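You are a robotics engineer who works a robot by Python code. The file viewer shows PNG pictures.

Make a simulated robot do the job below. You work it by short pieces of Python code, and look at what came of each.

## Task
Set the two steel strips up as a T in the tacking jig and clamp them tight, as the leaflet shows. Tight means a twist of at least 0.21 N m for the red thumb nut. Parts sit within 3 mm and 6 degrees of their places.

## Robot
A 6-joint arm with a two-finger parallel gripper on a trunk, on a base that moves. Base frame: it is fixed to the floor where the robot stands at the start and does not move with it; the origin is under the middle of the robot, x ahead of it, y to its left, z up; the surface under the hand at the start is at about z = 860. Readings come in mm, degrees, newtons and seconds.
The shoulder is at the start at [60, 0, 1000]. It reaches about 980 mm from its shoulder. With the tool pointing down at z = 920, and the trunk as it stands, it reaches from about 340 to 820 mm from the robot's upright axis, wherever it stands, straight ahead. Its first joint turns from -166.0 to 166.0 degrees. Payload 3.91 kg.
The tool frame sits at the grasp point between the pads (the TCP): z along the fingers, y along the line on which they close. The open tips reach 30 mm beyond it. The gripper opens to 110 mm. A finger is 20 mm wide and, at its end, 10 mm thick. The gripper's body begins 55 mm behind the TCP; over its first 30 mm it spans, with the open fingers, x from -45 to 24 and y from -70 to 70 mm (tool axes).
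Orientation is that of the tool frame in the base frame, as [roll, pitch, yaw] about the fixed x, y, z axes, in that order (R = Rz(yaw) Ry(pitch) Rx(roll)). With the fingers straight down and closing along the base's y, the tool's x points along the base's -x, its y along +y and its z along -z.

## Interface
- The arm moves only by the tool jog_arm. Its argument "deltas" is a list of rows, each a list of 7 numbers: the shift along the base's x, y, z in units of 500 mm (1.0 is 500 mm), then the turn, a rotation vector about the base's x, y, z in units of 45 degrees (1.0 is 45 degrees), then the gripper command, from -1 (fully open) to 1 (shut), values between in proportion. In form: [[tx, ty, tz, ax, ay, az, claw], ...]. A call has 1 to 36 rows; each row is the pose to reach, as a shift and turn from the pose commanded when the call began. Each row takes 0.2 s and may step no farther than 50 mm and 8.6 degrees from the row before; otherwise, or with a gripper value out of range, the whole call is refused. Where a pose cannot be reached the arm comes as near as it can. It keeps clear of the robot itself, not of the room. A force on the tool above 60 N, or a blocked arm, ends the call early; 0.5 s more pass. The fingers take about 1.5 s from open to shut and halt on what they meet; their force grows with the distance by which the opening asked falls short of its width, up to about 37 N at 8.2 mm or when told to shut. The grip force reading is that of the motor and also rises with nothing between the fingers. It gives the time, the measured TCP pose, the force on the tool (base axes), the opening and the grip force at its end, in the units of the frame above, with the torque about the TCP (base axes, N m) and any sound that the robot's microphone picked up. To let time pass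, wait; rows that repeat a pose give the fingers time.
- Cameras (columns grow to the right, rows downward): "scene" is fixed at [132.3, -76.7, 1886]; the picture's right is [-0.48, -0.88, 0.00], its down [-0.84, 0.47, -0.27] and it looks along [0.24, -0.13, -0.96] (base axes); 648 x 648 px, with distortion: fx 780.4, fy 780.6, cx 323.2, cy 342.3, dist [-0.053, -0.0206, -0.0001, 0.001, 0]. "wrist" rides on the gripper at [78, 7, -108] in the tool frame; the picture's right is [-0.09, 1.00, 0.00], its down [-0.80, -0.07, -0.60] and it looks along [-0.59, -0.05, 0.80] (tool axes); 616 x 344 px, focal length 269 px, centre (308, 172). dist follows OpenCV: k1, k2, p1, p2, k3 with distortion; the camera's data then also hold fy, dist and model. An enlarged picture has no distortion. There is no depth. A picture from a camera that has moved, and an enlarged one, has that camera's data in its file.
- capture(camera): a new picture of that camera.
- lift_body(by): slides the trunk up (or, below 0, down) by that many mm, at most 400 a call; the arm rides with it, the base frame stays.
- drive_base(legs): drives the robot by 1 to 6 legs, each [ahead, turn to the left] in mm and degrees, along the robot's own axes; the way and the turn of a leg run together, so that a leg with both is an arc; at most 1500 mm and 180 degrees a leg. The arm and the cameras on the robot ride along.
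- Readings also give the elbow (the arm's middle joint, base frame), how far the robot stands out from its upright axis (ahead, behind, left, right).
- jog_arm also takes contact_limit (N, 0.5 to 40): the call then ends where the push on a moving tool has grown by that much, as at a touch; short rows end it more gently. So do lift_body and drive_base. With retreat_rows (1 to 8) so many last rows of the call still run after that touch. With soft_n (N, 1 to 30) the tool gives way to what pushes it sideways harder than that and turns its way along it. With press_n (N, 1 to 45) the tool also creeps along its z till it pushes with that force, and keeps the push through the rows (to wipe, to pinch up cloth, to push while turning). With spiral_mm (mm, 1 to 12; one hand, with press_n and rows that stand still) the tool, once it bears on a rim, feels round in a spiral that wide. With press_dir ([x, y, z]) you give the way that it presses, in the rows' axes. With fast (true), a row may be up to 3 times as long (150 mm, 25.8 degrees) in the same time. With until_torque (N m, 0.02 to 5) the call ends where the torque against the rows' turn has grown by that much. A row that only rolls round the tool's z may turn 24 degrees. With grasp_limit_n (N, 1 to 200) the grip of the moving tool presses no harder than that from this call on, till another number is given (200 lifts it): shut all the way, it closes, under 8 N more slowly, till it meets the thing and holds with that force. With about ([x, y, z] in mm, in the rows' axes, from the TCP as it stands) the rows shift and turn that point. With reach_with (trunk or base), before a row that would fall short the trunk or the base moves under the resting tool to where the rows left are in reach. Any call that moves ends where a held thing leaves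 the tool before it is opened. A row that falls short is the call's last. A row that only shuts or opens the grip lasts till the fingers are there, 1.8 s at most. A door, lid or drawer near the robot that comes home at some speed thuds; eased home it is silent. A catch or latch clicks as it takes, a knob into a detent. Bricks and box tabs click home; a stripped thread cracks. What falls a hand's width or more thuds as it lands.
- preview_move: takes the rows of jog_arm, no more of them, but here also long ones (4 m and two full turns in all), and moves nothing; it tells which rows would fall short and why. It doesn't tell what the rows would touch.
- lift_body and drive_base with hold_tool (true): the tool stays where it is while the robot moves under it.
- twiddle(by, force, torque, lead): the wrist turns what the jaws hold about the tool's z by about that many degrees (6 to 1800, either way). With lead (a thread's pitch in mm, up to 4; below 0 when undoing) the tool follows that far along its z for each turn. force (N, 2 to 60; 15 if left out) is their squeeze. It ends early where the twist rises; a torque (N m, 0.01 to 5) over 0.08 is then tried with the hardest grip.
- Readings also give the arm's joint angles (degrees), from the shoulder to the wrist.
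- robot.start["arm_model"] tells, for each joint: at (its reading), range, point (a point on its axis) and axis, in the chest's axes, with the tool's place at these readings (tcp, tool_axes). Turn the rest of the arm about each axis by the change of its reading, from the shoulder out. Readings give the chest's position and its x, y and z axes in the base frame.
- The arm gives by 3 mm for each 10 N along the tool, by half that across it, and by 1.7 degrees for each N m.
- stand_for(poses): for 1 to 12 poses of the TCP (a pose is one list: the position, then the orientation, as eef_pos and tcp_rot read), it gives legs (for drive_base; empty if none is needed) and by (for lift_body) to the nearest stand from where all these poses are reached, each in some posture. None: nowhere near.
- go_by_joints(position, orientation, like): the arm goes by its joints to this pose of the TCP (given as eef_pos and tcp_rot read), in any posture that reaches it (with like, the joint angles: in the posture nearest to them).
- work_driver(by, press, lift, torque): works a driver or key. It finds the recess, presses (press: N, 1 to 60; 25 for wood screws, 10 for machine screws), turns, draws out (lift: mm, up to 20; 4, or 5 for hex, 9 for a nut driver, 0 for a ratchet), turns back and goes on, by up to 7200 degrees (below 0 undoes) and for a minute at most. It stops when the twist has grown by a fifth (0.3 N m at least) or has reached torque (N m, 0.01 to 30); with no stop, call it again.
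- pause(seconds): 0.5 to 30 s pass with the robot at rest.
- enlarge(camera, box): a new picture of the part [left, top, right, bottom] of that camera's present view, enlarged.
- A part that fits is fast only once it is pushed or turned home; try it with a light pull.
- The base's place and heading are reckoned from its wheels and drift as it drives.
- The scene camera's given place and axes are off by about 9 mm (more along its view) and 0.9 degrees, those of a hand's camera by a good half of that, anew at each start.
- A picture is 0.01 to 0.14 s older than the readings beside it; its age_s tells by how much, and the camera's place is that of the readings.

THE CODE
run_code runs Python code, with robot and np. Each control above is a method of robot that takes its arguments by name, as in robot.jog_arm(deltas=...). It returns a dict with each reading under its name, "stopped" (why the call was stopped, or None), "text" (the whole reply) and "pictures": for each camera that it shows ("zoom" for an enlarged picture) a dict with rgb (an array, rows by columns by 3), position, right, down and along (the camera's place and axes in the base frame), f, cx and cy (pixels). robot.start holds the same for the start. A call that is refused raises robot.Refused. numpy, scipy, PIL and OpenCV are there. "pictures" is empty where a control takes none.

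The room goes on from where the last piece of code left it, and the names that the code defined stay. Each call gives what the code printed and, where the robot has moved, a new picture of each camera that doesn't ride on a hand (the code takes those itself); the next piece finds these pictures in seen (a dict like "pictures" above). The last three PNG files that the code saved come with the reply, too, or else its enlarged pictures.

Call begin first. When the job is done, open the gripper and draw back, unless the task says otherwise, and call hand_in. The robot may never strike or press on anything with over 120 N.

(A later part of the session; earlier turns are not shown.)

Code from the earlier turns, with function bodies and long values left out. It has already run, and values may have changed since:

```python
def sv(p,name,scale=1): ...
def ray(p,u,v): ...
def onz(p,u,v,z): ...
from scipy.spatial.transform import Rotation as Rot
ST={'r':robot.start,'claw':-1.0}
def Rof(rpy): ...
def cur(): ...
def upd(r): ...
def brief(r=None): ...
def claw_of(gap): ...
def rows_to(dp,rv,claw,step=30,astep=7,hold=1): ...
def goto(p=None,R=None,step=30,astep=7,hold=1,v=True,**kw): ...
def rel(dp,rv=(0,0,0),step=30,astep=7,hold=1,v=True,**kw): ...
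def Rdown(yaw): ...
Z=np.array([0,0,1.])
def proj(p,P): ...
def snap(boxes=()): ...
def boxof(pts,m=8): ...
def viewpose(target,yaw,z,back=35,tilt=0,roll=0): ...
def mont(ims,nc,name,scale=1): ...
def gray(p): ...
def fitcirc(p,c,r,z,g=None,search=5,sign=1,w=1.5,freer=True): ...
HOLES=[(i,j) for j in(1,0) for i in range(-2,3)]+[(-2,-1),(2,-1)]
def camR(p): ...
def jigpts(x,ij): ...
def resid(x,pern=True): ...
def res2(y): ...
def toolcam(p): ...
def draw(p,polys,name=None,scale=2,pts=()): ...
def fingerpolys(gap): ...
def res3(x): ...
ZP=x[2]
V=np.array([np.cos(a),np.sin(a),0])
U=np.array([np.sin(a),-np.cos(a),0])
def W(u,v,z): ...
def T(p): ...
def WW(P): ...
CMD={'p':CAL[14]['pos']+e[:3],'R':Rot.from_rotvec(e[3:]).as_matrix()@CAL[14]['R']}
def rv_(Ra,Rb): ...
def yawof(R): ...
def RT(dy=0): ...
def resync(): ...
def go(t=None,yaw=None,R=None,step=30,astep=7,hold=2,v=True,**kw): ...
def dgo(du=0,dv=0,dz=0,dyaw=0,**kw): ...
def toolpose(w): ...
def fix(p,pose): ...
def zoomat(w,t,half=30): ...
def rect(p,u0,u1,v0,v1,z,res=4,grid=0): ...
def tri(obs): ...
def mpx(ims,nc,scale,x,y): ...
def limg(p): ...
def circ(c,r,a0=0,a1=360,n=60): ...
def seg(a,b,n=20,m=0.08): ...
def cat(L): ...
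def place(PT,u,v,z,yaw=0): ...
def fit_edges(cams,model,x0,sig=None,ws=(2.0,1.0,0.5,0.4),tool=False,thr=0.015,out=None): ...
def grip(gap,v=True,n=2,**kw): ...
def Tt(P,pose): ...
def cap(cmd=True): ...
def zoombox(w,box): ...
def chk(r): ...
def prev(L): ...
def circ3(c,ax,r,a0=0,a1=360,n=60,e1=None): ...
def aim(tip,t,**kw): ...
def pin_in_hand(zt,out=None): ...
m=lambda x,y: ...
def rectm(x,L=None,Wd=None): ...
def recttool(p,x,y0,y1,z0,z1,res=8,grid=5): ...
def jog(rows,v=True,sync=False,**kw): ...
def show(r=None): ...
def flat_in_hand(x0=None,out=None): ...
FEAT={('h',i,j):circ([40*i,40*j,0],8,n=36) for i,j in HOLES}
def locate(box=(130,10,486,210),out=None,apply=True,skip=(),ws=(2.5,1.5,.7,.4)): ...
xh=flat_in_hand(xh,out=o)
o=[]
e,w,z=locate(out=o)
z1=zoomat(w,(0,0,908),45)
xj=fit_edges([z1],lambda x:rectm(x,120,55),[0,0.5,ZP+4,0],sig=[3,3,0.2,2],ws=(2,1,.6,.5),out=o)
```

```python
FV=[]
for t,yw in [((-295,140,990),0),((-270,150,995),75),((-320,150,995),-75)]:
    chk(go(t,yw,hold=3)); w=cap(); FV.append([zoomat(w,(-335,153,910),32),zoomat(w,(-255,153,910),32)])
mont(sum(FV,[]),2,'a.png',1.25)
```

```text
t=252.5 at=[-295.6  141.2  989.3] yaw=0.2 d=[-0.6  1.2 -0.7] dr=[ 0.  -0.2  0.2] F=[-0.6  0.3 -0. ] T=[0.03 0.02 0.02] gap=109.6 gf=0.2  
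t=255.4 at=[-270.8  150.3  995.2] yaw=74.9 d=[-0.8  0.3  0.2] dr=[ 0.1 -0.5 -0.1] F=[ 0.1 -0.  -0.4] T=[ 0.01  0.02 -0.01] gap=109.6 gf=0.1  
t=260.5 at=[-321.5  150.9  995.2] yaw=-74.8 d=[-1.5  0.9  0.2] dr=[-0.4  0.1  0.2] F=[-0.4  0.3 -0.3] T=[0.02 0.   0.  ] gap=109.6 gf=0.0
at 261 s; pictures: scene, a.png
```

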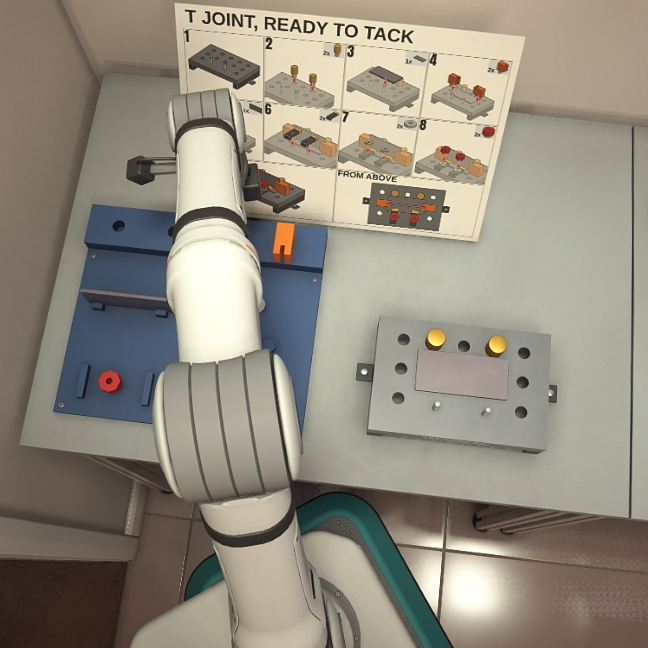

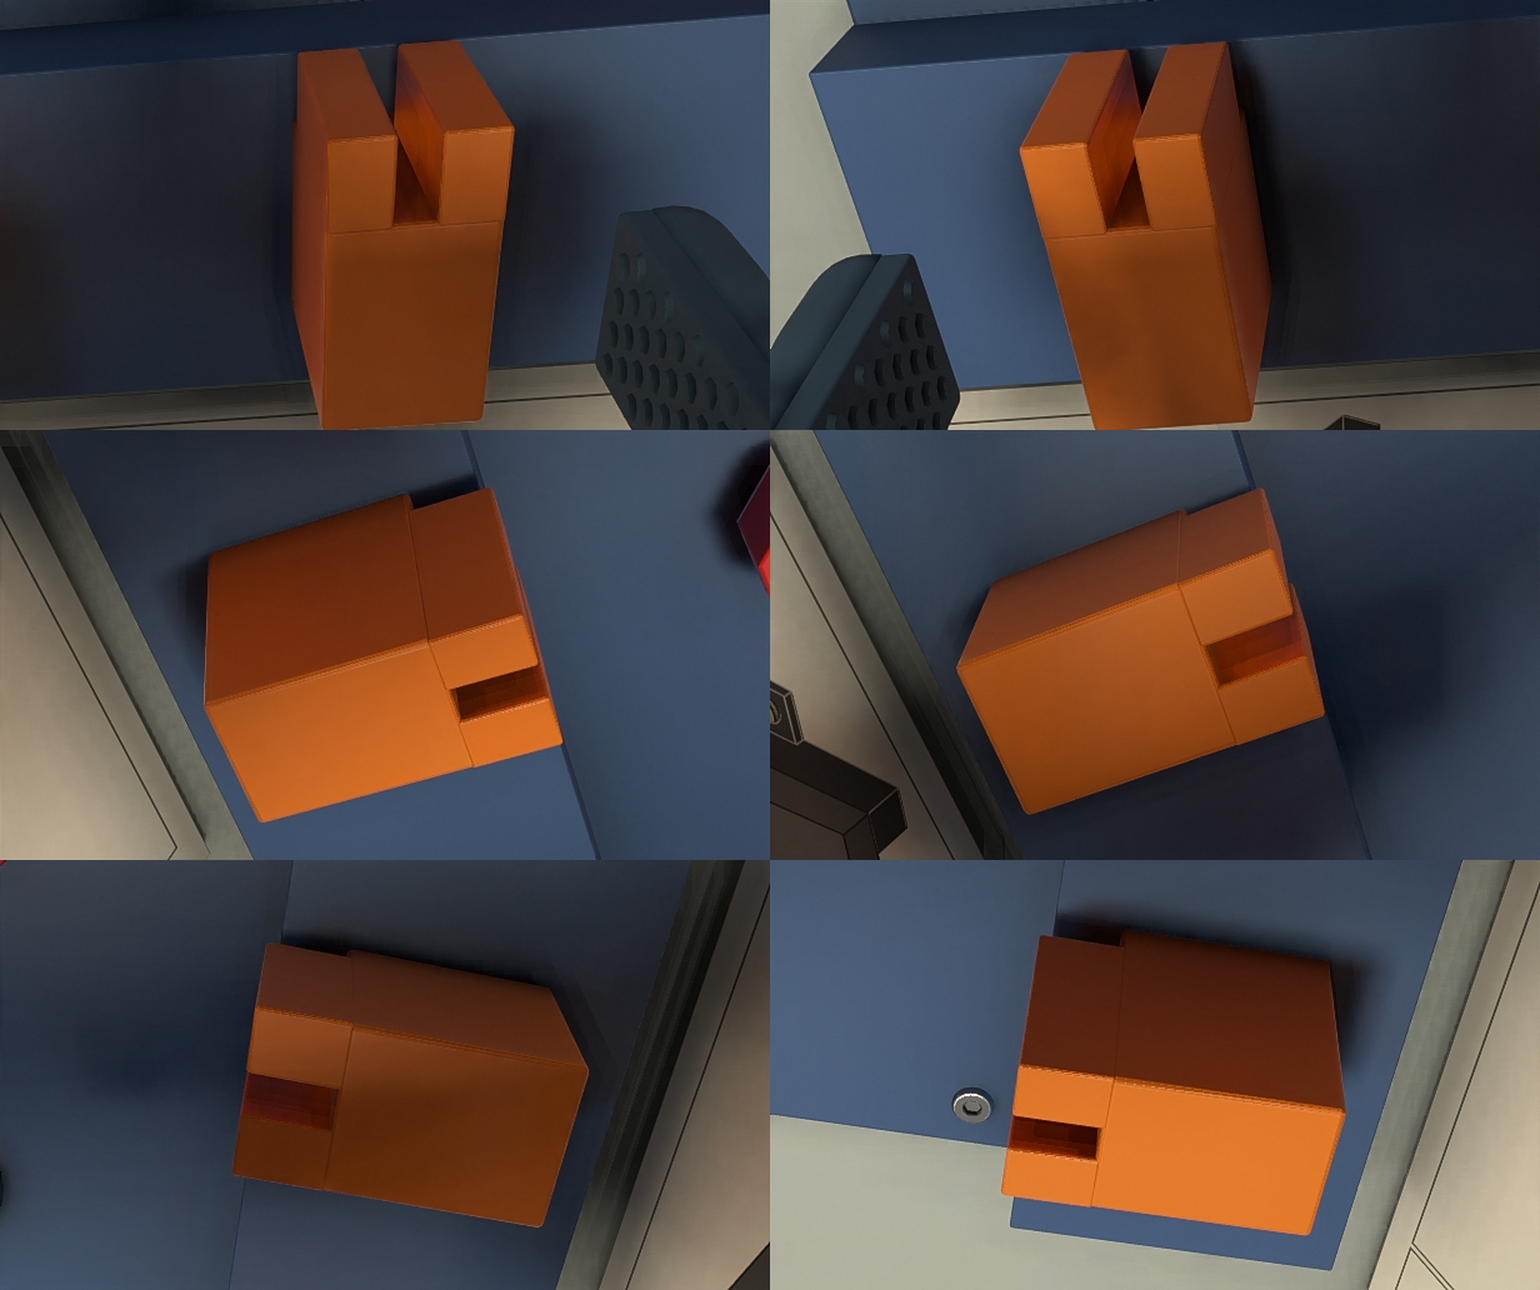

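```python
ims=sum(FV,[]); m=lambda x,y: mpx(ims,2,1.25,x,y)
for n,L in [('f1 top FR',[(329,141),(522,613),(233,1173)]),('f1 top FL',[(514,126),(563,742),(256,1007)]),('f1 top BL',[(483,420),(261,822),(589,1071)]),('f1 top BR',[(205,704),(542,1227)]),
 ('f1 slot end R',[(393,226),(451,688),(332,1130)]),('f1 slot end L',[(438,222),(461,720),(338,1090)]),('f1 prong bot R',[(299,53),(492,489)]),('f1 body bot R',[(293,123),(409,495)]),('f1 back bot R',[(292,300),(209,555)]),
 ('f2 top FR',[(1021,150),(1272,548),(1002,1194)]),('f2 top FL',[(1200,133),(1325,714),(1021,1065)]),('f2 top BL',[(1252,420),(1029,814),(1346,1110)]),('f2 top BR',[(957,667),(1309,1235)]),
 ('f2 slot end R',[(1106,232),(1206,645),(1095,1159)]),('f2 slot end L',[(1150,228),(1221,686),(1100,1128)]),('f2 prong bot L',[(1226,42),(1042,936)]),('f2 body bot L',[(1242,108),(1123,931)])]:
    print(n,tri([m(*q) for q in L]))
```

```text
f1 top FR (array([-323.11,  132.44,  927.35]), array([0.55, 0.51, 0.07]))
f1 top FL (array([-346.61,  132.29,  927.77]), array([0.54, 0.47, 0.18]))
f1 top BL (array([-346.55,  177.7 ,  927.9 ]), array([0.73, 0.61, 0.24]))
f1 top BR (array([-322.92,  177.72,  927.11]), array([0.23, 0.23]))
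f1 slot end R (array([-331.94,  144.96,  927.67]), array([0.6 , 0.7 , 0.16]))
f1 slot end L (array([-337.78,  144.88,  927.87]), array([0.6 , 0.54, 0.15]))
f1 prong bot R (array([-323.31,  132.39,  894.39]), array([0.41, 0.41]))
f1 body bot R (array([-322.95,  144.96,  889.76]), array([0.55, 0.55]))
f1 back bot R (array([-323.41,  177.9 ,  888.15]), array([0.13, 0.13]))
f2 top FR (array([-243.09,  132.53,  927.48]), array([0.64, 0.54, 0.13]))
f2 top FL (array([-266.77,  132.38,  927.45]), array([0.39, 0.43, 0.17]))
f2 top BL (array([-266.85,  177.82,  927.24]), array([0.59, 0.53, 0.07]))
f2 top BR (array([-243.05,  177.71,  927.2 ]), array([0.15, 0.15]))
f2 slot end R (array([-251.95,  144.86,  927.69]), array([0.67, 0.54, 0.24]))
f2 slot end L (array([-257.95,  144.73,  927.9 ]), array([0.62, 0.5 , 0.18]))
f2 prong bot L (array([-267.1 ,  132.58,  895.03]), array([0.06, 0.06]))
f2 body bot L (array([-267.21,  144.85,  890.25]), array([0., 0.]))
at 261 s; pictures: none, as the robot has not moved
```

```python
def forkPT(front=True):
    # local: x toward slot, origin peg axis at top face; z up
    c=[(-13.5,-12),(32.4,-12),(32.4,-3),(19.6,-3),(19.6,3),(32.4,3),(32.4,12),(-13.5,12)]
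    L=[seg((*c[k],0),(*c[(k+1)%8],0),int(max(6,np.hypot(*np.subtract(c[k],c[(k+1)%8]))*0.7)),0.12) for k in range(8) if k not in (2,4,6+9) or True]
    if front: L+=[seg((32.4,-12,-33),(32.4,-3,-33),8,.15),seg((32.4,3,-33),(32.4,12,-33),8,.15)]+[seg((32.4,y,0),(32.4,y,-33),12) for y in(-12,-3,3,12)]
    return cat(L)
FK=forkPT(); FKt=forkPT(False)
o=[]
for k,uu in enumerate((-335,-255)):
    print(fit_edges([v[k] for v in FV],lambda x:place(FKt,*x),[uu,164.6,927.5,-90],ws=(1.5,1,.6,.5)))
grip(44)
chk(go((-255,156.5,985),0,hold=2)); chk(go((-255,156.5,965),0,hold=3))
w=cap(); z=zoomat(w,(-255,150,915),30)
xk=fit_edges([z],lambda x:place(FK,*x),[-255,164.6,927.5,-90],sig=[3,3,1,3],ws=(1.5,1,.6,.4),out=o); print(xk)
mont(o,2,'a.png')
```

```text
(array([-335.111,  164.42 ,  927.319,  -89.485]), np.float64(0.45))
(array([-254.825,  164.42 ,  927.135,  -89.971]), np.float64(0.63))
t=261.9 at=[-319.4  150.7  994.7] yaw=-74.8 d=[ 0.6  0.7 -0.3] dr=[-0.4  0.1  0.2] F=[-0.1  0.1  0.2] T=[ 0.01 -0.    0.01] gap=43.5 gf=0.1  
t=264.6 at=[-255.9  157.9  984.4] yaw=-0.2 d=[-0.9  1.4 -0.6] dr=[-0.5 -0.1 -0.2] F=[-0.1 -0.2 -0. ] T=[0.01 0.03 0.04] gap=43.5 gf=0.1  
t=265.5 at=[-255.3  157.6  965.3] yaw=-0.3 d=[-0.3  1.1  0.3] dr=[-0.5  0.  -0.3] F=[ 0.  -0.  -0.2] T=[ 0.01  0.01 -0.01] gap=43.5 gf=0.1  
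(array([-255.173,  164.411,  926.339,  -89.925]), np.float64(0.84))
at 266 s; pictures: scene, a.png
```

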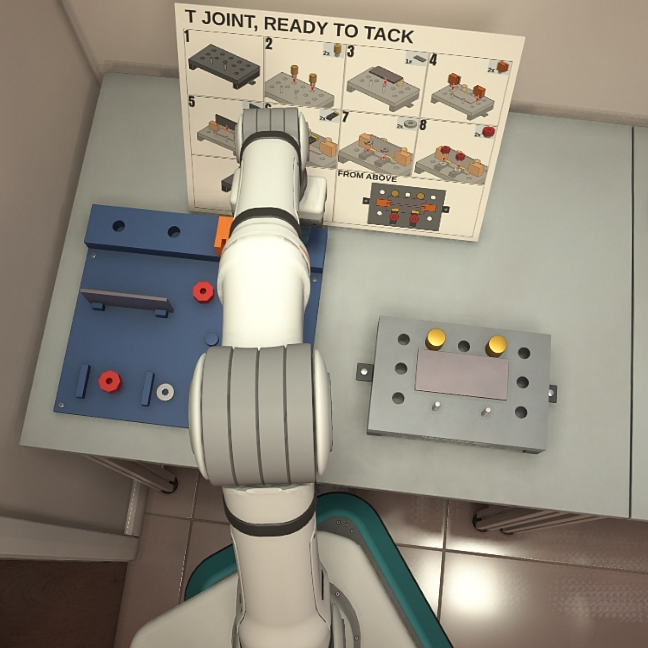

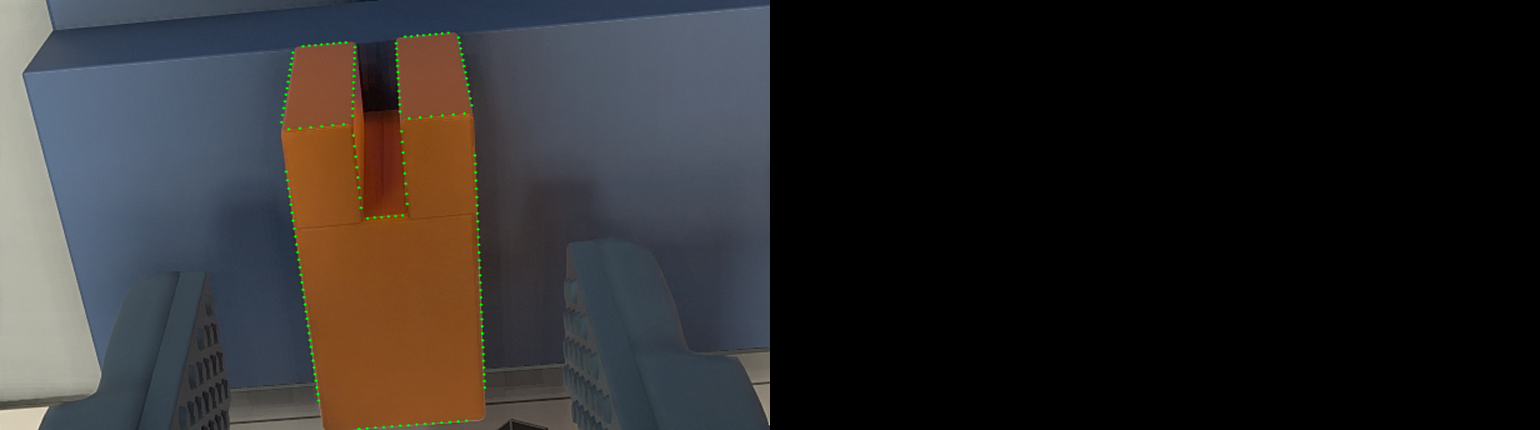

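```python
CMD['R']=Rot.from_rotvec(np.radians(-0.25)*U).as_matrix()@CMD['R']
chk(go((-255.1,158,926),0,step=5,contact_limit=4))
grip(0)
FLIP=np.diag([1,-1,-1.])
def fork_in_hand(x0=(-6.4,0,-1,0,0),out=None):
    w=cap(); z=zoombox(w,[190,85,426,217])
    def md(x):
        R=Rot.from_euler('zy',[x[3],x[4]],degrees=True).as_matrix()@FLIP; return FK[0]@R.T+x[:3],FK[1]@R.T
    x,inl=fit_edges([z],md,x0,sig=[2,1,2,1,1],tool=True,ws=(2,1,.6,.4),out=out); print('fork in hand',x,inl,'gap',ST['r']['finger_gap']); return x
o=[]; xh=fork_in_hand(out=o)
chk(dgo(dz=24,step=3,contact_limit=10)); chk(dgo(dz=36,step=10)); xh=fork_in_hand(xh,out=o)
w=cap(); z=zoomat(w,(-255,164.4,887.5),25)
print(fit_edges([z],lambda x:circ([x[0],x[1],887.3],x[2]),[-255,164.4,8.3],out=o)); print('peg by model',T(CMD['p']+w['pose'][1]@np.r_[xh[:2],40]))
mont(o,2,'a.png')
```

```text
t=267.7 at=[-254.5  158.8  926. ] yaw=0.1 d=[0.6 0.8 0. ] dr=[-0.2 -0.   0.1] F=[ 0.3  0.  -0.3] T=[ 0.01 -0.02  0.  ] gap=43.5 gf=0.0  
t=268.9 at=[-254.6  159.1  926.1] yaw=0.1 d=[0.5 1.1 0.1] dr=[-0.2 -0.   0.1] F=[ 0.2  0.2 -0. ] T=[ 0.02 -0.01 -0.01] gap=23.6 gf=37.3  
fork in hand [-6.738 -0.005 -0.566 -0.012  0.431] 0.86 gap 23.6
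t=271.1 at=[-255.2  158.4  949.9] yaw=0.1 d=[-0.1  0.4 -0.1] dr=[-0.2 -0.   0.1] F=[ 0.1 -0.1 -1. ] T=[-0.03 -0.01  0.01] gap=23.6 gf=37.1  
t=272.6 at=[-256.   158.2  986.3] yaw=0.1 d=[-0.9  0.2  0.3] dr=[-0.2 -0.   0.1] F=[-0.  -0.6 -1.2] T=[ 0.01 -0.03  0.02] gap=23.6 gf=37.4  
fork in hand [-6.752  0.031 -0.672 -0.163  0.578] 0.84 gap 23.6
(array([-256.827,  164.056,    8.271]), np.float64(0.25))
peg by model [-255.166  164.637  945.981]
at 273 s; pictures: scene, a.png
```

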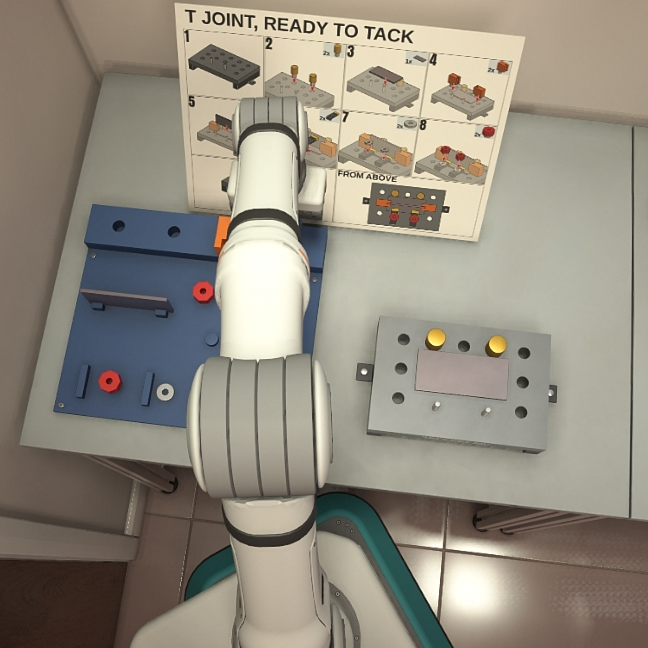

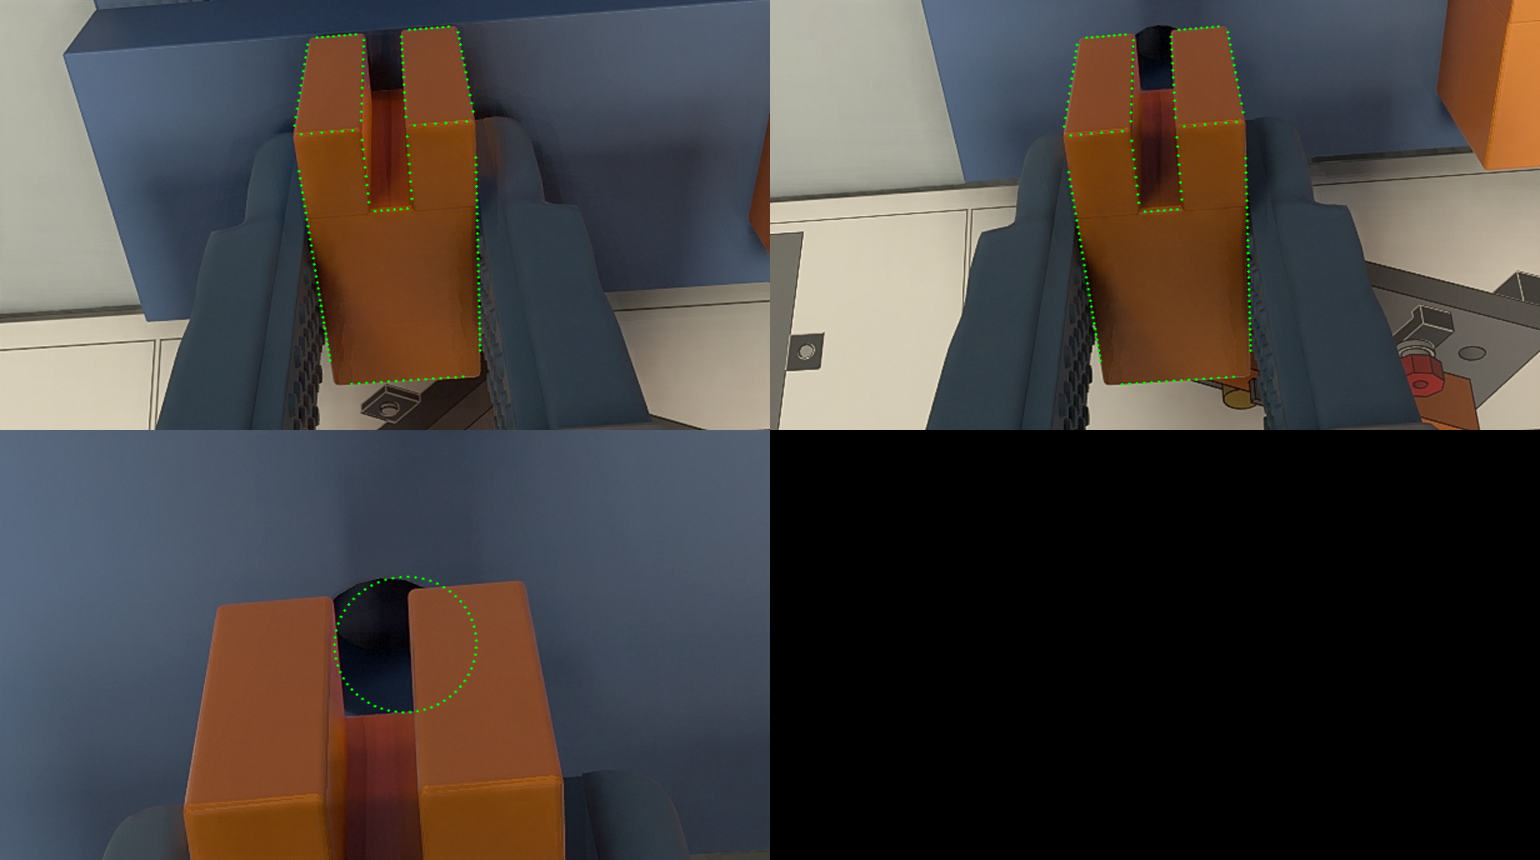

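```python
chk(go((-170,110,992),0,step=12))
chk(go((60,100,992),-90,step=12,astep=5)); print(ST['r']['joint angles'])
tip=np.array([-6.6,0,57.4])
chk(aim(tip,(80,0,ZP+25),step=12)); 
o=[]; xh=fork_in_hand(xh,out=o)
chk(aim(tip,(80,0,ZP+10),step=6,hold=3))
e,w,z=locate(box=(100,0,516,232),out=o,skip=[('h',2,0),('h',-2,0),('h',-2,1),('h',-2,-1)]); print(T(CMD['p']+w['pose'][1]@tip))
mont(o,2,'a.png')
```

```text
t=274.8 at=[-171.5  111.5  991.5] yaw=0.1 d=[-1.5  1.5 -0.5] dr=[-0.2 -0.   0.1] F=[ 0.3  0.  -1.5] T=[ 0.01 -0.03  0.  ] gap=23.6 gf=36.7  
t=279.4 at=[ 60.9 100.2 992.2] yaw=-90.1 d=[0.9 0.2 0.2] dr=[-0.2 -0.3 -0.1] F=[ 0.   0.1 -1.5] T=[ 0.01 -0.03  0.  ] gap=23.6 gf=37.2  
[63.0, 21.0, 0.0, 100.8, -0.4, 58.3, 63.1]
t=281.7 at=[ 72.2   0.7 986.4] yaw=-90.1 d=[-0.9  0.5 -0.1] dr=[-0.2 -0.2 -0.1] F=[ 0.3 -0.6 -1.3] T=[0.   0.   0.03] gap=23.6 gf=37.3  
fork in hand [-6.759  0.046 -0.667 -0.201  0.579] 0.82 gap 23.6
t=283.0 at=[ 73.5   1.  970.6] yaw=-90.1 d=[ 0.3  0.8 -0.9] dr=[-0.2 -0.2 -0.1] F=[ 0.3 -0.1 -1.6] T=[-0.01  0.02  0.02] gap=23.6 gf=36.8  
locate: true-CMD [-0.24  0.17 -0.63] yaw err 0.02 inl 0.49
[ 79.81    0.159 913.524]
at 283 s; pictures: scene, a.png
```

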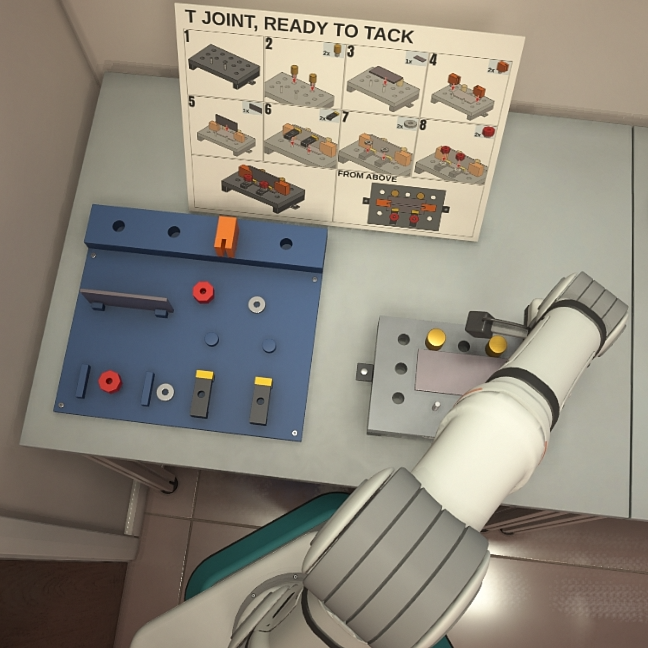

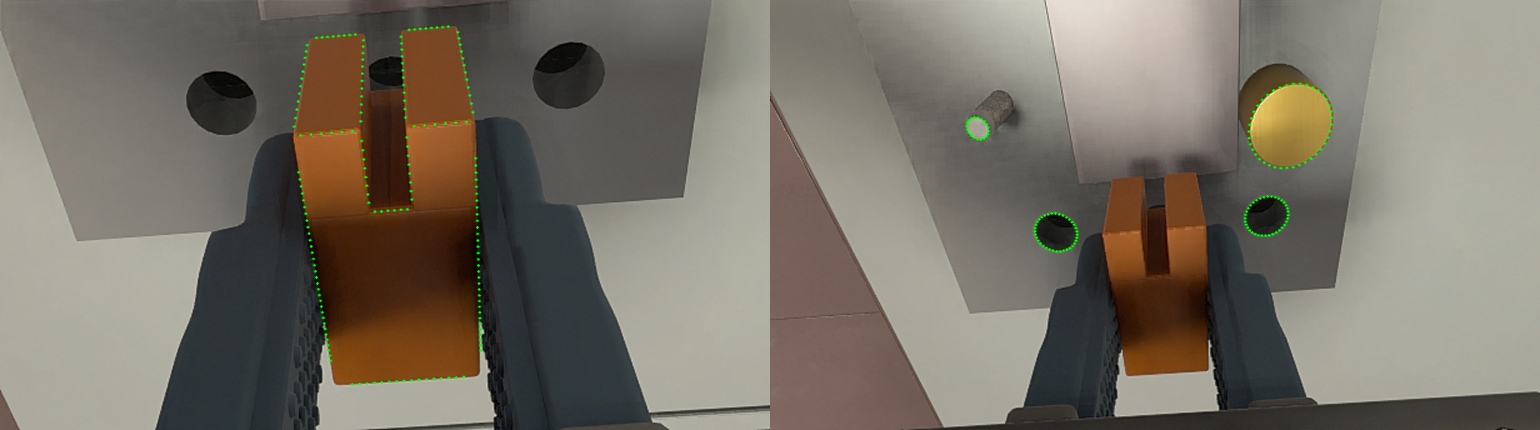

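```python
SK=[('h',2,0),('h',-2,0),('h',-2,1),('h',-2,-1)]
chk(aim(tip,(80,0,ZP+2),step=3,contact_limit=4))
e,w,z=locate(box=(100,0,516,232),skip=SK); print(T(CMD['p']+w['pose'][1]@tip))
r=aim(tip,(80,0,ZP-20.5),step=1.2,contact_limit=6)
o=[]; e,w,z=locate(box=(100,0,516,232),out=o,skip=SK); d=T(CMD['p']+w['pose'][1]@tip); print(d)
xh=fork_in_hand(xh,out=o)
mont(o,2,'a.png')
```

```text
t=284.2 at=[ 74.5   1.2 964.1] yaw=-90.1 d=[1.3 1.  0.6] dr=[-0.2 -0.2 -0.1] F=[ 0.3 -0.1 -1.4] T=[0.01 0.04 0.  ] gap=23.6 gf=36.7  
locate: true-CMD [0.09 0.11 0.15] yaw err 0.06 inl 0.47
[ 80.082   0.108 906.299]
t=288.6 at=[ 73.5   1.2 942.7] yaw=-90.1 d=[0.3 1.  1.7] dr=[-0.2 -0.1 -0.1] F=[ 0.3 -0.4  0.3] T=[ 0.02  0.02 -0.02] gap=23.6 gf=36.9  
locate: true-CMD [0.36 0.24 1.58] yaw err -0.04 inl 0.47
[ 80.314   0.242 885.224]
fork in hand [-6.817 -0.05  -0.586  0.088  0.545] 0.84 gap 23.6
at 289 s; pictures: scene, a.png
```

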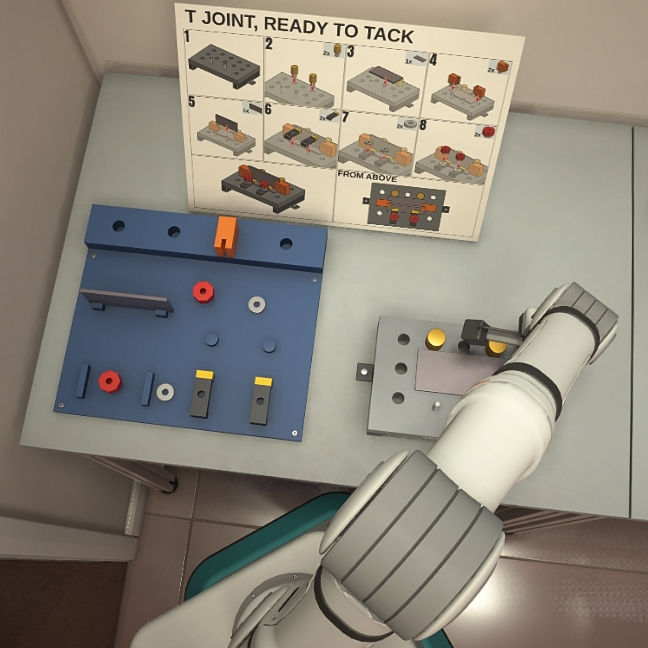

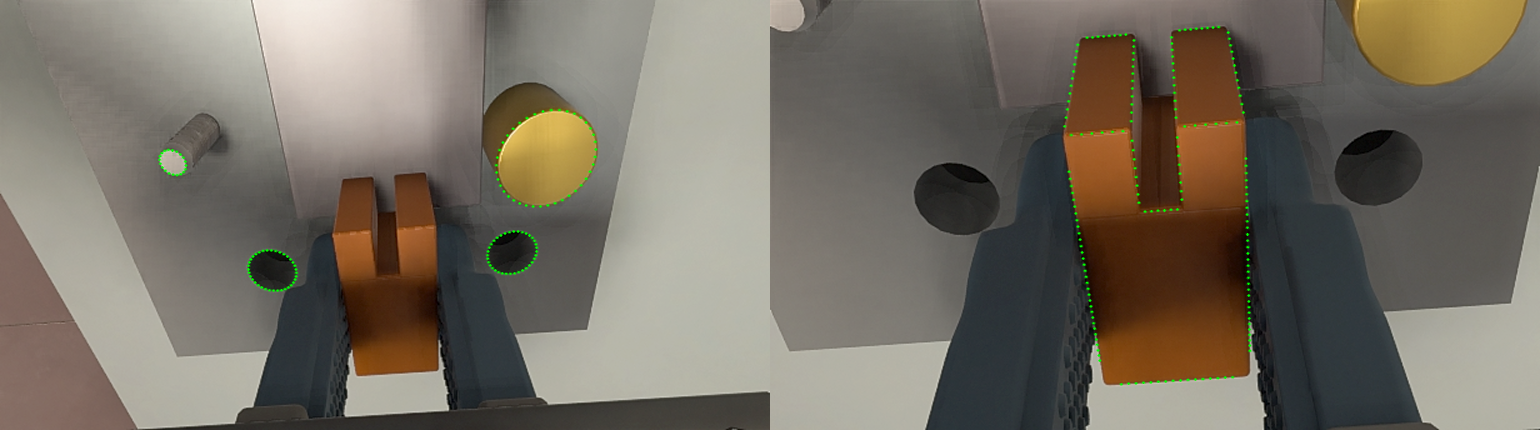

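```python
grip(44); chk(dgo(dz=45,step=8))
o=[]; e,w,z=locate(box=(100,0,516,232),skip=SK); z=zoomat(w,(68,0,930),30)
print('fork R',fit_edges([z],lambda x:place(FK,*x),[80,0,943.5,180],sig=[3,3,2,3],ws=(1.5,1,.6,.4),out=o))
FEAT.pop(('h',2,0))
chk(go((0,80,1005),-45)); chk(go((-335.1,158,990),0)); chk(go((-335.1,158,965),0,hold=3))
w=cap(); z=zoomat(w,(-335,150,915),30)
xk=fit_edges([z],lambda x:place(FK,*x),[-335.1,164.6,927,-90],sig=[3,3,1,3],ws=(1.5,1,.6,.4),out=o); print(xk)
mont(o,2,'a.png')
```

```text
t=289.6 at=[ 72.5   1.  940.5] yaw=-90.1 d=[-1.   0.5 -2.1] dr=[-0.2 -0.1 -0.1] F=[ 0.2 -0.   0.5] T=[-0.   -0.01  0.  ] gap=43.3 gf=0.1  
t=291.3 at=[ 71.3   0.3 985.6] yaw=-90.1 d=[-2.3 -0.1 -2. ] dr=[-0.2 -0.1 -0.1] F=[-0.1 -0.2  0.3] T=[0.02 0.03 0.  ] gap=43.3 gf=0.0  
locate: true-CMD [-0.97 -0.23 -1.39] yaw err 0.02 inl 0.48
fork R (array([ 80.803,   0.209, 942.236, 179.704]), np.float64(0.89))
t=293.2 at=[   1.5   79.2 1004. ] yaw=-44.9 d=[ 1.5 -0.8 -1. ] dr=[-0.3 -0.   0.1] F=[-0.1  0.3  0.1] T=[ 0.01 -0.03 -0.02] gap=43.3 gf=0.0  
t=296.2 at=[-333.8  158.1  989.9] yaw=-0.1 d=[ 1.3  0.1 -0.1] dr=[-0.  -0.4 -0.1] F=[-0.8  0.3 -0. ] T=[-0.   -0.01 -0.02] gap=43.3 gf=0.1  
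t=297.0 at=[-333.7  158.1  964.1] yaw=-0.1 d=[ 1.4  0.1 -0.9] dr=[-0.  -0.4 -0.1] F=[ 0.1  0.3 -0.5] T=[-0.02 -0.01  0.02] gap=43.3 gf=0.2  
(array([-335.164,  164.902,  926.675,  -89.766]), np.float64(0.85))
at 297 s; pictures: scene, a.png
```

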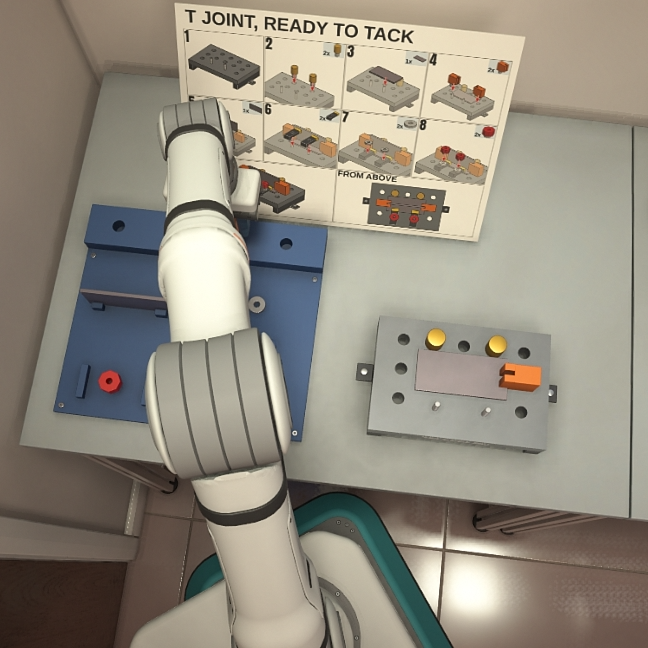

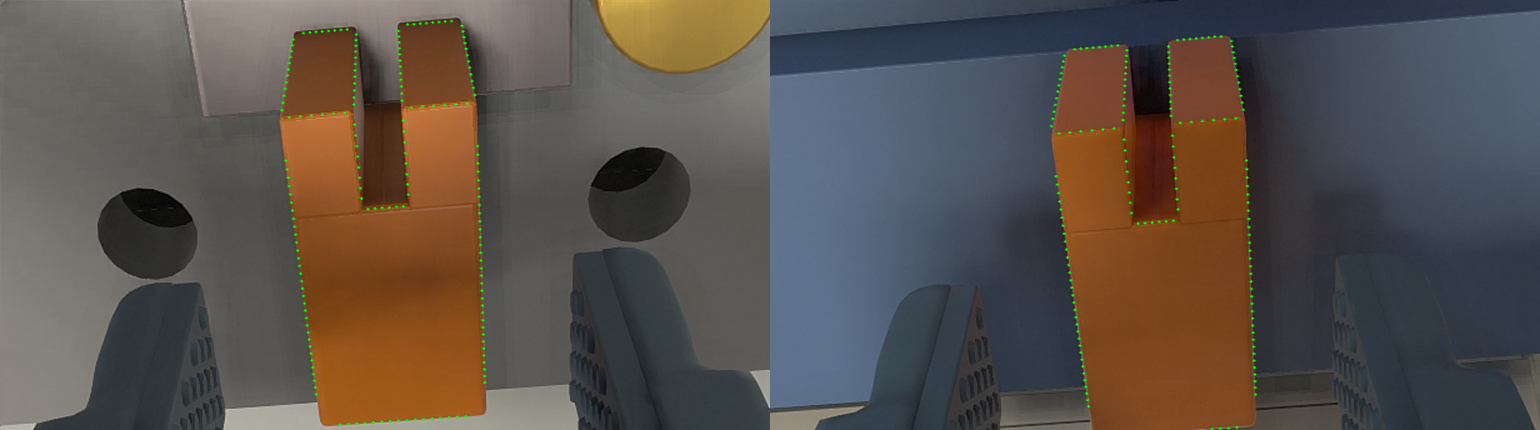

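```python
chk(go((-335.15,158.3,926),0.2,step=5,contact_limit=4))
grip(0); o=[]; xh=fork_in_hand()
chk(dgo(dz=24,step=3,contact_limit=10)); chk(dgo(dz=36,step=10)); xh=fork_in_hand(xh)
chk(go((-280,100,988),30,step=10,astep=5))
chk(go((-120,0,990),90,step=10,astep=5))
xh=fork_in_hand(xh,out=o); tip=np.array([xh[0]+0.1,0,xh[2]+58])
chk(aim(tip,(-80,0,ZP+25),step=10)); chk(aim(tip,(-80,0,ZP+10),step=6,hold=3))
SK=[('h',-2,0),('h',2,1),('h',2,-1)]
e,w,z=locate(box=(100,0,516,232),out=o,skip=SK); print(T(CMD['p']+w['pose'][1]@tip))
mont(o,2,'a.png')
```

```text
t=299.2 at=[-335.   158.6  926. ] yaw=-0.1 d=[0.2 0.3 0. ] dr=[ 0.  -0.4 -0.3] F=[-0.2  0.1 -0.8] T=[-0.01  0.01  0.01] gap=43.3 gf=0.1  
t=300.4 at=[-335.2  158.9  925.8] yaw=0.3 d=[-0.   0.6 -0.2] dr=[-0.1 -0.4  0.1] F=[-0.1 -0.1  0.5] T=[-0.03  0.05 -0.02] gap=23.5 gf=37.4  
fork in hand [-7.39  -0.061 -0.278  0.058  0.634] 0.88 gap 23.5
t=302.6 at=[-334.   159.   951.1] yaw=0.3 d=[1.2 0.7 1.1] dr=[ 0.  -0.3  0.1] F=[ 0.2  0.4 -1.4] T=[-0.   -0.03  0.  ] gap=23.5 gf=37.4  
t=303.9 at=[-333.4  158.   986.5] yaw=0.3 d=[ 1.7 -0.3  0.5] dr=[ 0.  -0.3  0.1] F=[ 0.  -0.5 -0.9] T=[-0.01  0.01  0.04] gap=23.5 gf=36.7  
fork in hand [-7.449  0.057 -0.179 -0.231  0.641] 0.89 gap 23.5
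t=306.2 at=[-279.3  100.5  988.6] yaw=29.8 d=[0.7 0.5 0.6] dr=[ 0.  -0.1 -0.2] F=[-0.2 -0.  -1.1] T=[-0.03  0.01  0.01] gap=23.5 gf=36.9  
t=310.6 at=[-120.     0.4  988.4] yaw=90.2 d=[ 0.   0.4 -1.6] dr=[ 0.1 -0.1  0.2] F=[ 0.4 -0.2 -1.4] T=[-0.03  0.03 -0.01] gap=23.5 gf=37.2  
fork in hand [-7.132 -0.073 -0.418  0.059  0.076] 0.75 gap 23.5
t=312.3 at=[-70.8   0.1 986. ] yaw=90.1 d=[ 2.2  0.1 -0.7] dr=[ 0.1 -0.2  0.1] F=[-0.2 -0.  -1.6] T=[ 0.    0.03 -0.01] gap=23.5 gf=36.9  
t=313.6 at=[-71.9   0.7 972.7] yaw=90.1 d=[1.3 0.7 0.9] dr=[ 0.1 -0.2  0.1] F=[ 0.  -0.  -1.5] T=[ 0.01 -0.03 -0.02] gap=23.5 gf=37.4  
locate: true-CMD [ 0.52  0.5  -0.31] yaw err -0.01 inl 0.52
[-79.537   0.471 913.852]
at 314 s; pictures: scene, a.png
```

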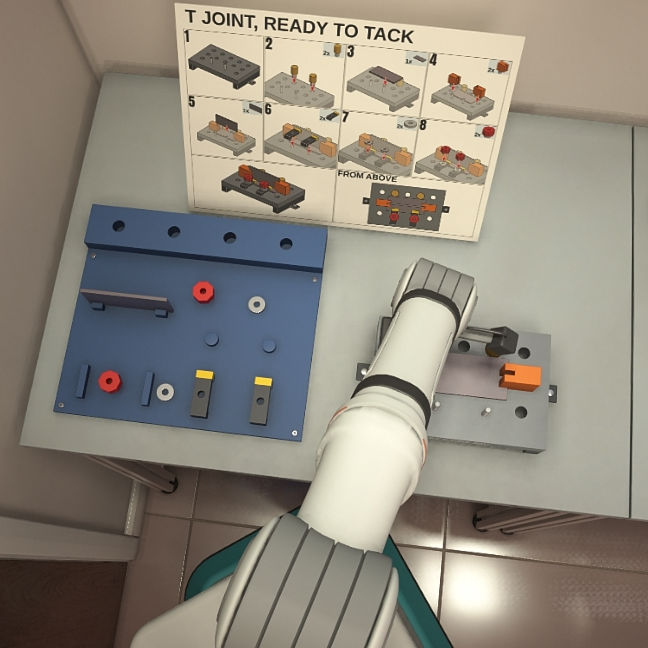

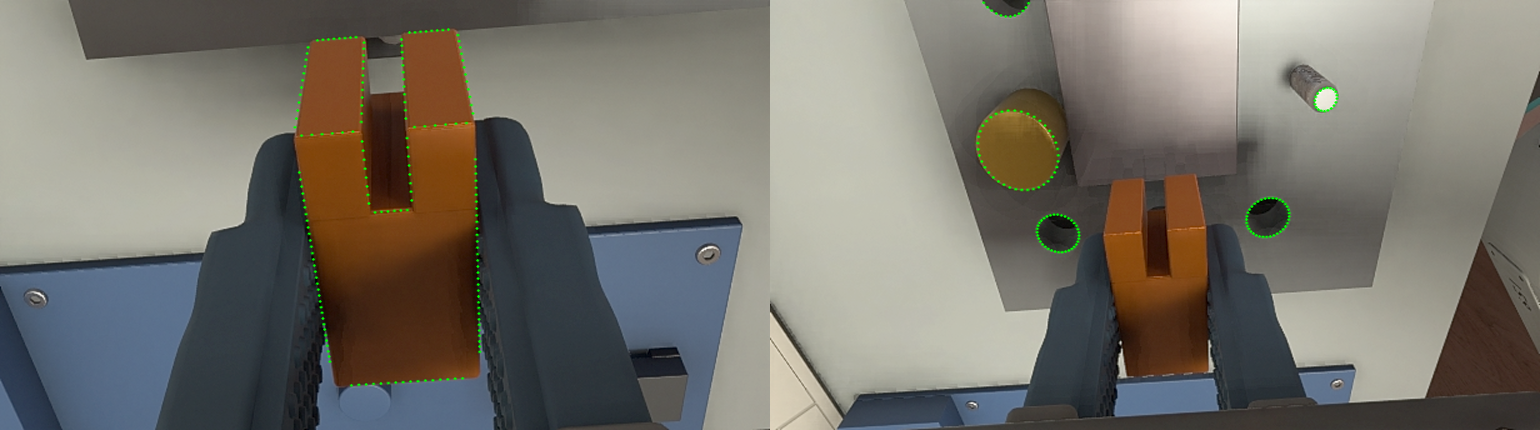

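```python
tip=np.array([-7.1,0,57.7])
chk(aim(tip,(-80,0,ZP+2),step=3,contact_limit=4))
e,w,z=locate(box=(100,0,516,232),skip=SK); print(T(CMD['p']+w['pose'][1]@tip))
r=aim(tip,(-80,0,ZP-20.5),step=1.2,contact_limit=6)
o=[]; e,w,z=locate(box=(100,0,516,232),skip=SK,apply=False); d=T(w['pose'][0]+w['pose'][1]@tip); print(d)
if d[2]<ZP-17:
    grip(44); chk(dgo(dz=45,step=8)); FEAT.pop(('h',-2,0))
    e,w,z=locate(box=(100,0,516,232),skip=SK); z=zoomat(w,(-68,0,930),30)
    print('fork L',fit_edges([z],lambda x:place(FK,*x),[-80,0,942.5,0],sig=[3,3,2,3],ws=(1.5,1,.6,.4),out=o))
    chk(go((0,5,1010),0)); grip(110); e,w,z=locate(out=o,box=(100,0,516,232))
    for s_ in(-1,1):
        z=zoomat(w,(68*s_,0,935),25); print(s_,fit_edges([z],lambda x:place(FKt,*x),[80*s_,0,942.5,90+90*s_],sig=[3,3,2,3],ws=(1.5,1,.6,.4),out=o))
mont(o,2,'a.png')
```

```text
t=314.8 at=[-72.6   0.8 964.1] yaw=90.1 d=[0.5 0.9 0.2] dr=[ 0.1 -0.2  0.1] F=[-0.1 -0.1 -1.3] T=[0.01 0.01 0.02] gap=23.5 gf=36.9  
locate: true-CMD [ 0.63 -0.21  0.48] yaw err -0.04 inl 0.53
[-79.422  -0.229 906.637]
t=319.4 at=[-72.8   1.  942.3] yaw=90.1 d=[0.3 1.  0.9] dr=[ 0.1 -0.2  0.1] F=[ 0.1 -0.4  3. ] T=[-0.04 -0.02  0.01] gap=23.5 gf=37.0  
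locate: true-CMD [-0.51  0.27  1.45] yaw err -0.03 inl 0.54
[-80.58    0.243 885.109]
t=320.8 at=[-72.8   1.  942.5] yaw=90.1 d=[0.3 1.  1.1] dr=[ 0.1 -0.2  0.1] F=[-0.1 -0.4 -0.3] T=[ 0.   -0.06 -0.03] gap=43.5 gf=0.0  
t=322.5 at=[-72.4  -0.2 987.5] yaw=90.1 d=[ 0.7 -0.1  1.1] dr=[ 0.1 -0.2  0.1] F=[-0.1 -0.   0.2] T=[-0.02 -0.01  0.01] gap=43.5 gf=0.0  
locate: true-CMD [-0.57  0.21  0.19] yaw err -0.01 inl 0.5
fork L (array([-80.798,   0.316, 942.953,   0.012]), np.float64(0.84))
t=325.7 at=[   1.6    4.5 1009.3] yaw=0.0 d=[ 1.6 -0.5 -0.7] dr=[-0.2 -0.1  0. ] F=[ 0.4 -0.   0.4] T=[-0.02 -0.    0.  ] gap=43.5 gf=0.0  
t=327.3 at=[   1.7    4.6 1008.9] yaw=0.0 d=[ 1.7 -0.4 -1.1] dr=[-0.2 -0.1  0. ] F=[0.1 0.2 0.3] T=[ 0.03  0.02 -0.01] gap=109.6 gf=0.1  
locate: true-CMD [ 0.75 -0.63 -0.17] yaw err 0.05 inl 0.8
-1 (array([-80.899,   0.784, 942.802,  -0.275]), np.float64(0.75))
1 (array([ 81.026,   1.282, 941.831, 180.178]), np.float64(0.79))
at 327 s; pictures: scene, a.png
```

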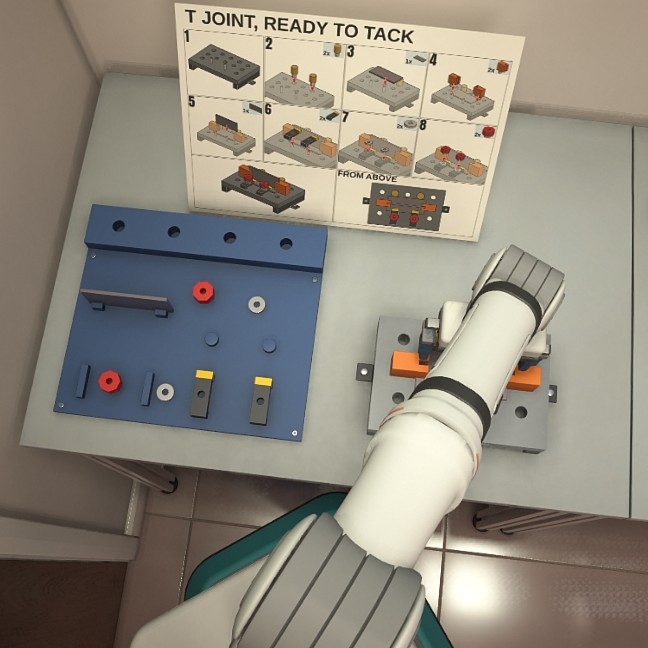

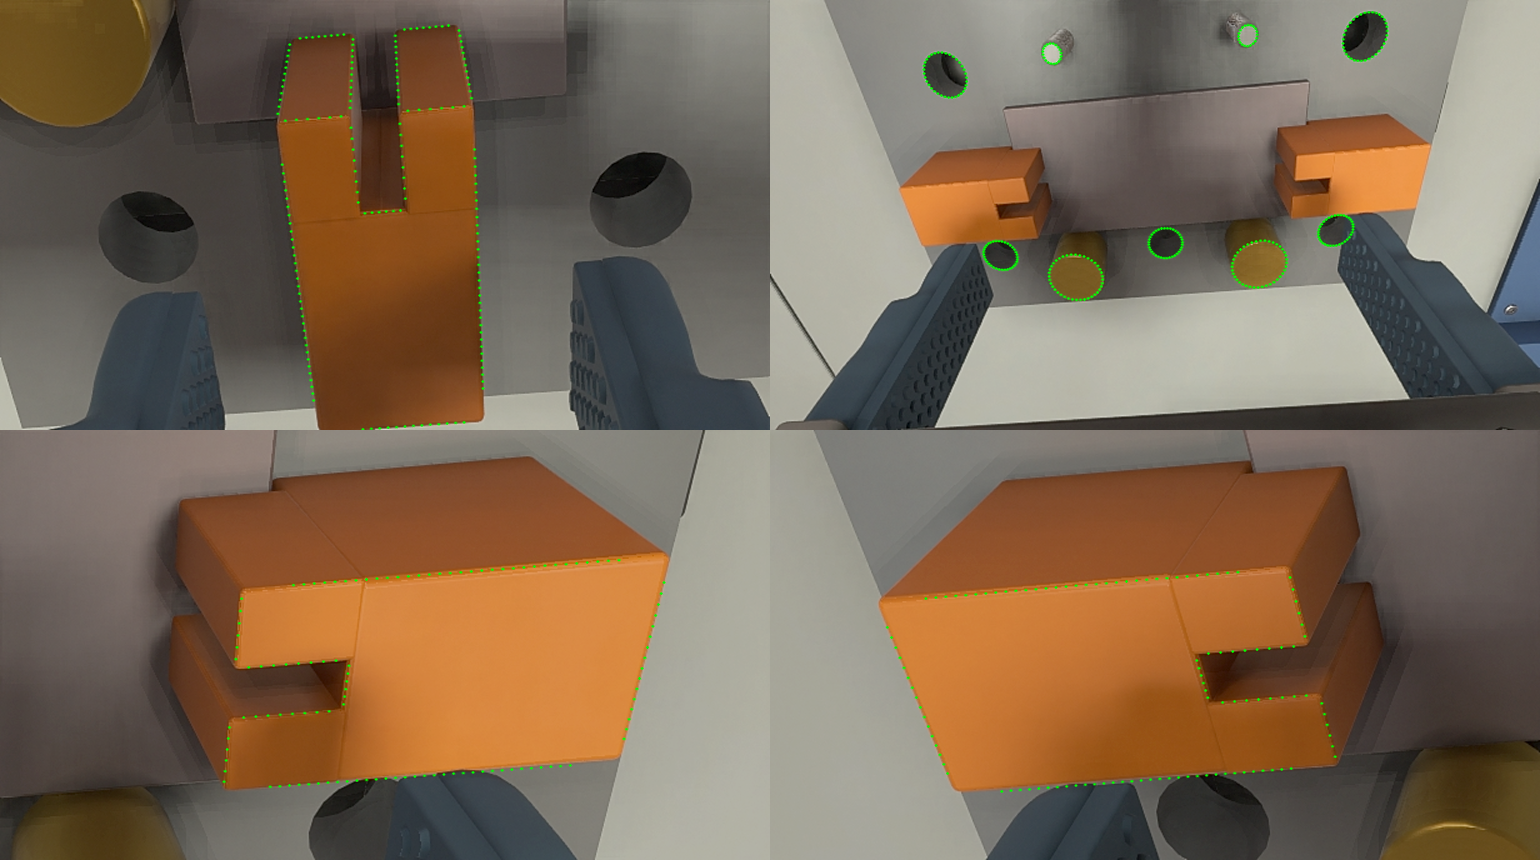

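```python
UV=[]
for t,yw in [((-460,75,990),0),((-425,55,985),90)]:
    chk(go(t,yw,hold=3)); w=cap(); UV.append([zoomat(w,(-405,55,900),25),zoomat(w,(-515,55,900),25),zoomat(w,(-460,55,900),45)])
mont([UV[0][0],UV[0][1],UV[1][0],UV[1][1]],2,'a.png',1.25)
```

```text
t=331.3 at=[-461.4   76.6  990. ] yaw=0.0 d=[-1.4  1.6  0. ] dr=[-0.2 -0.1  0. ] F=[-0.5  0.2 -0.1] T=[0.   0.01 0.  ] gap=109.6 gf=0.0  
t=334.5 at=[-424.6   56.   984.8] yaw=90.2 d=[ 0.4  1.  -0.2] dr=[-0.1  0.1  0.2] F=[ 0.3 -0.2  0.1] T=[ 0.01 -0.01 -0.02] gap=109.6 gf=0.1
at 335 s; pictures: scene, a.png
```

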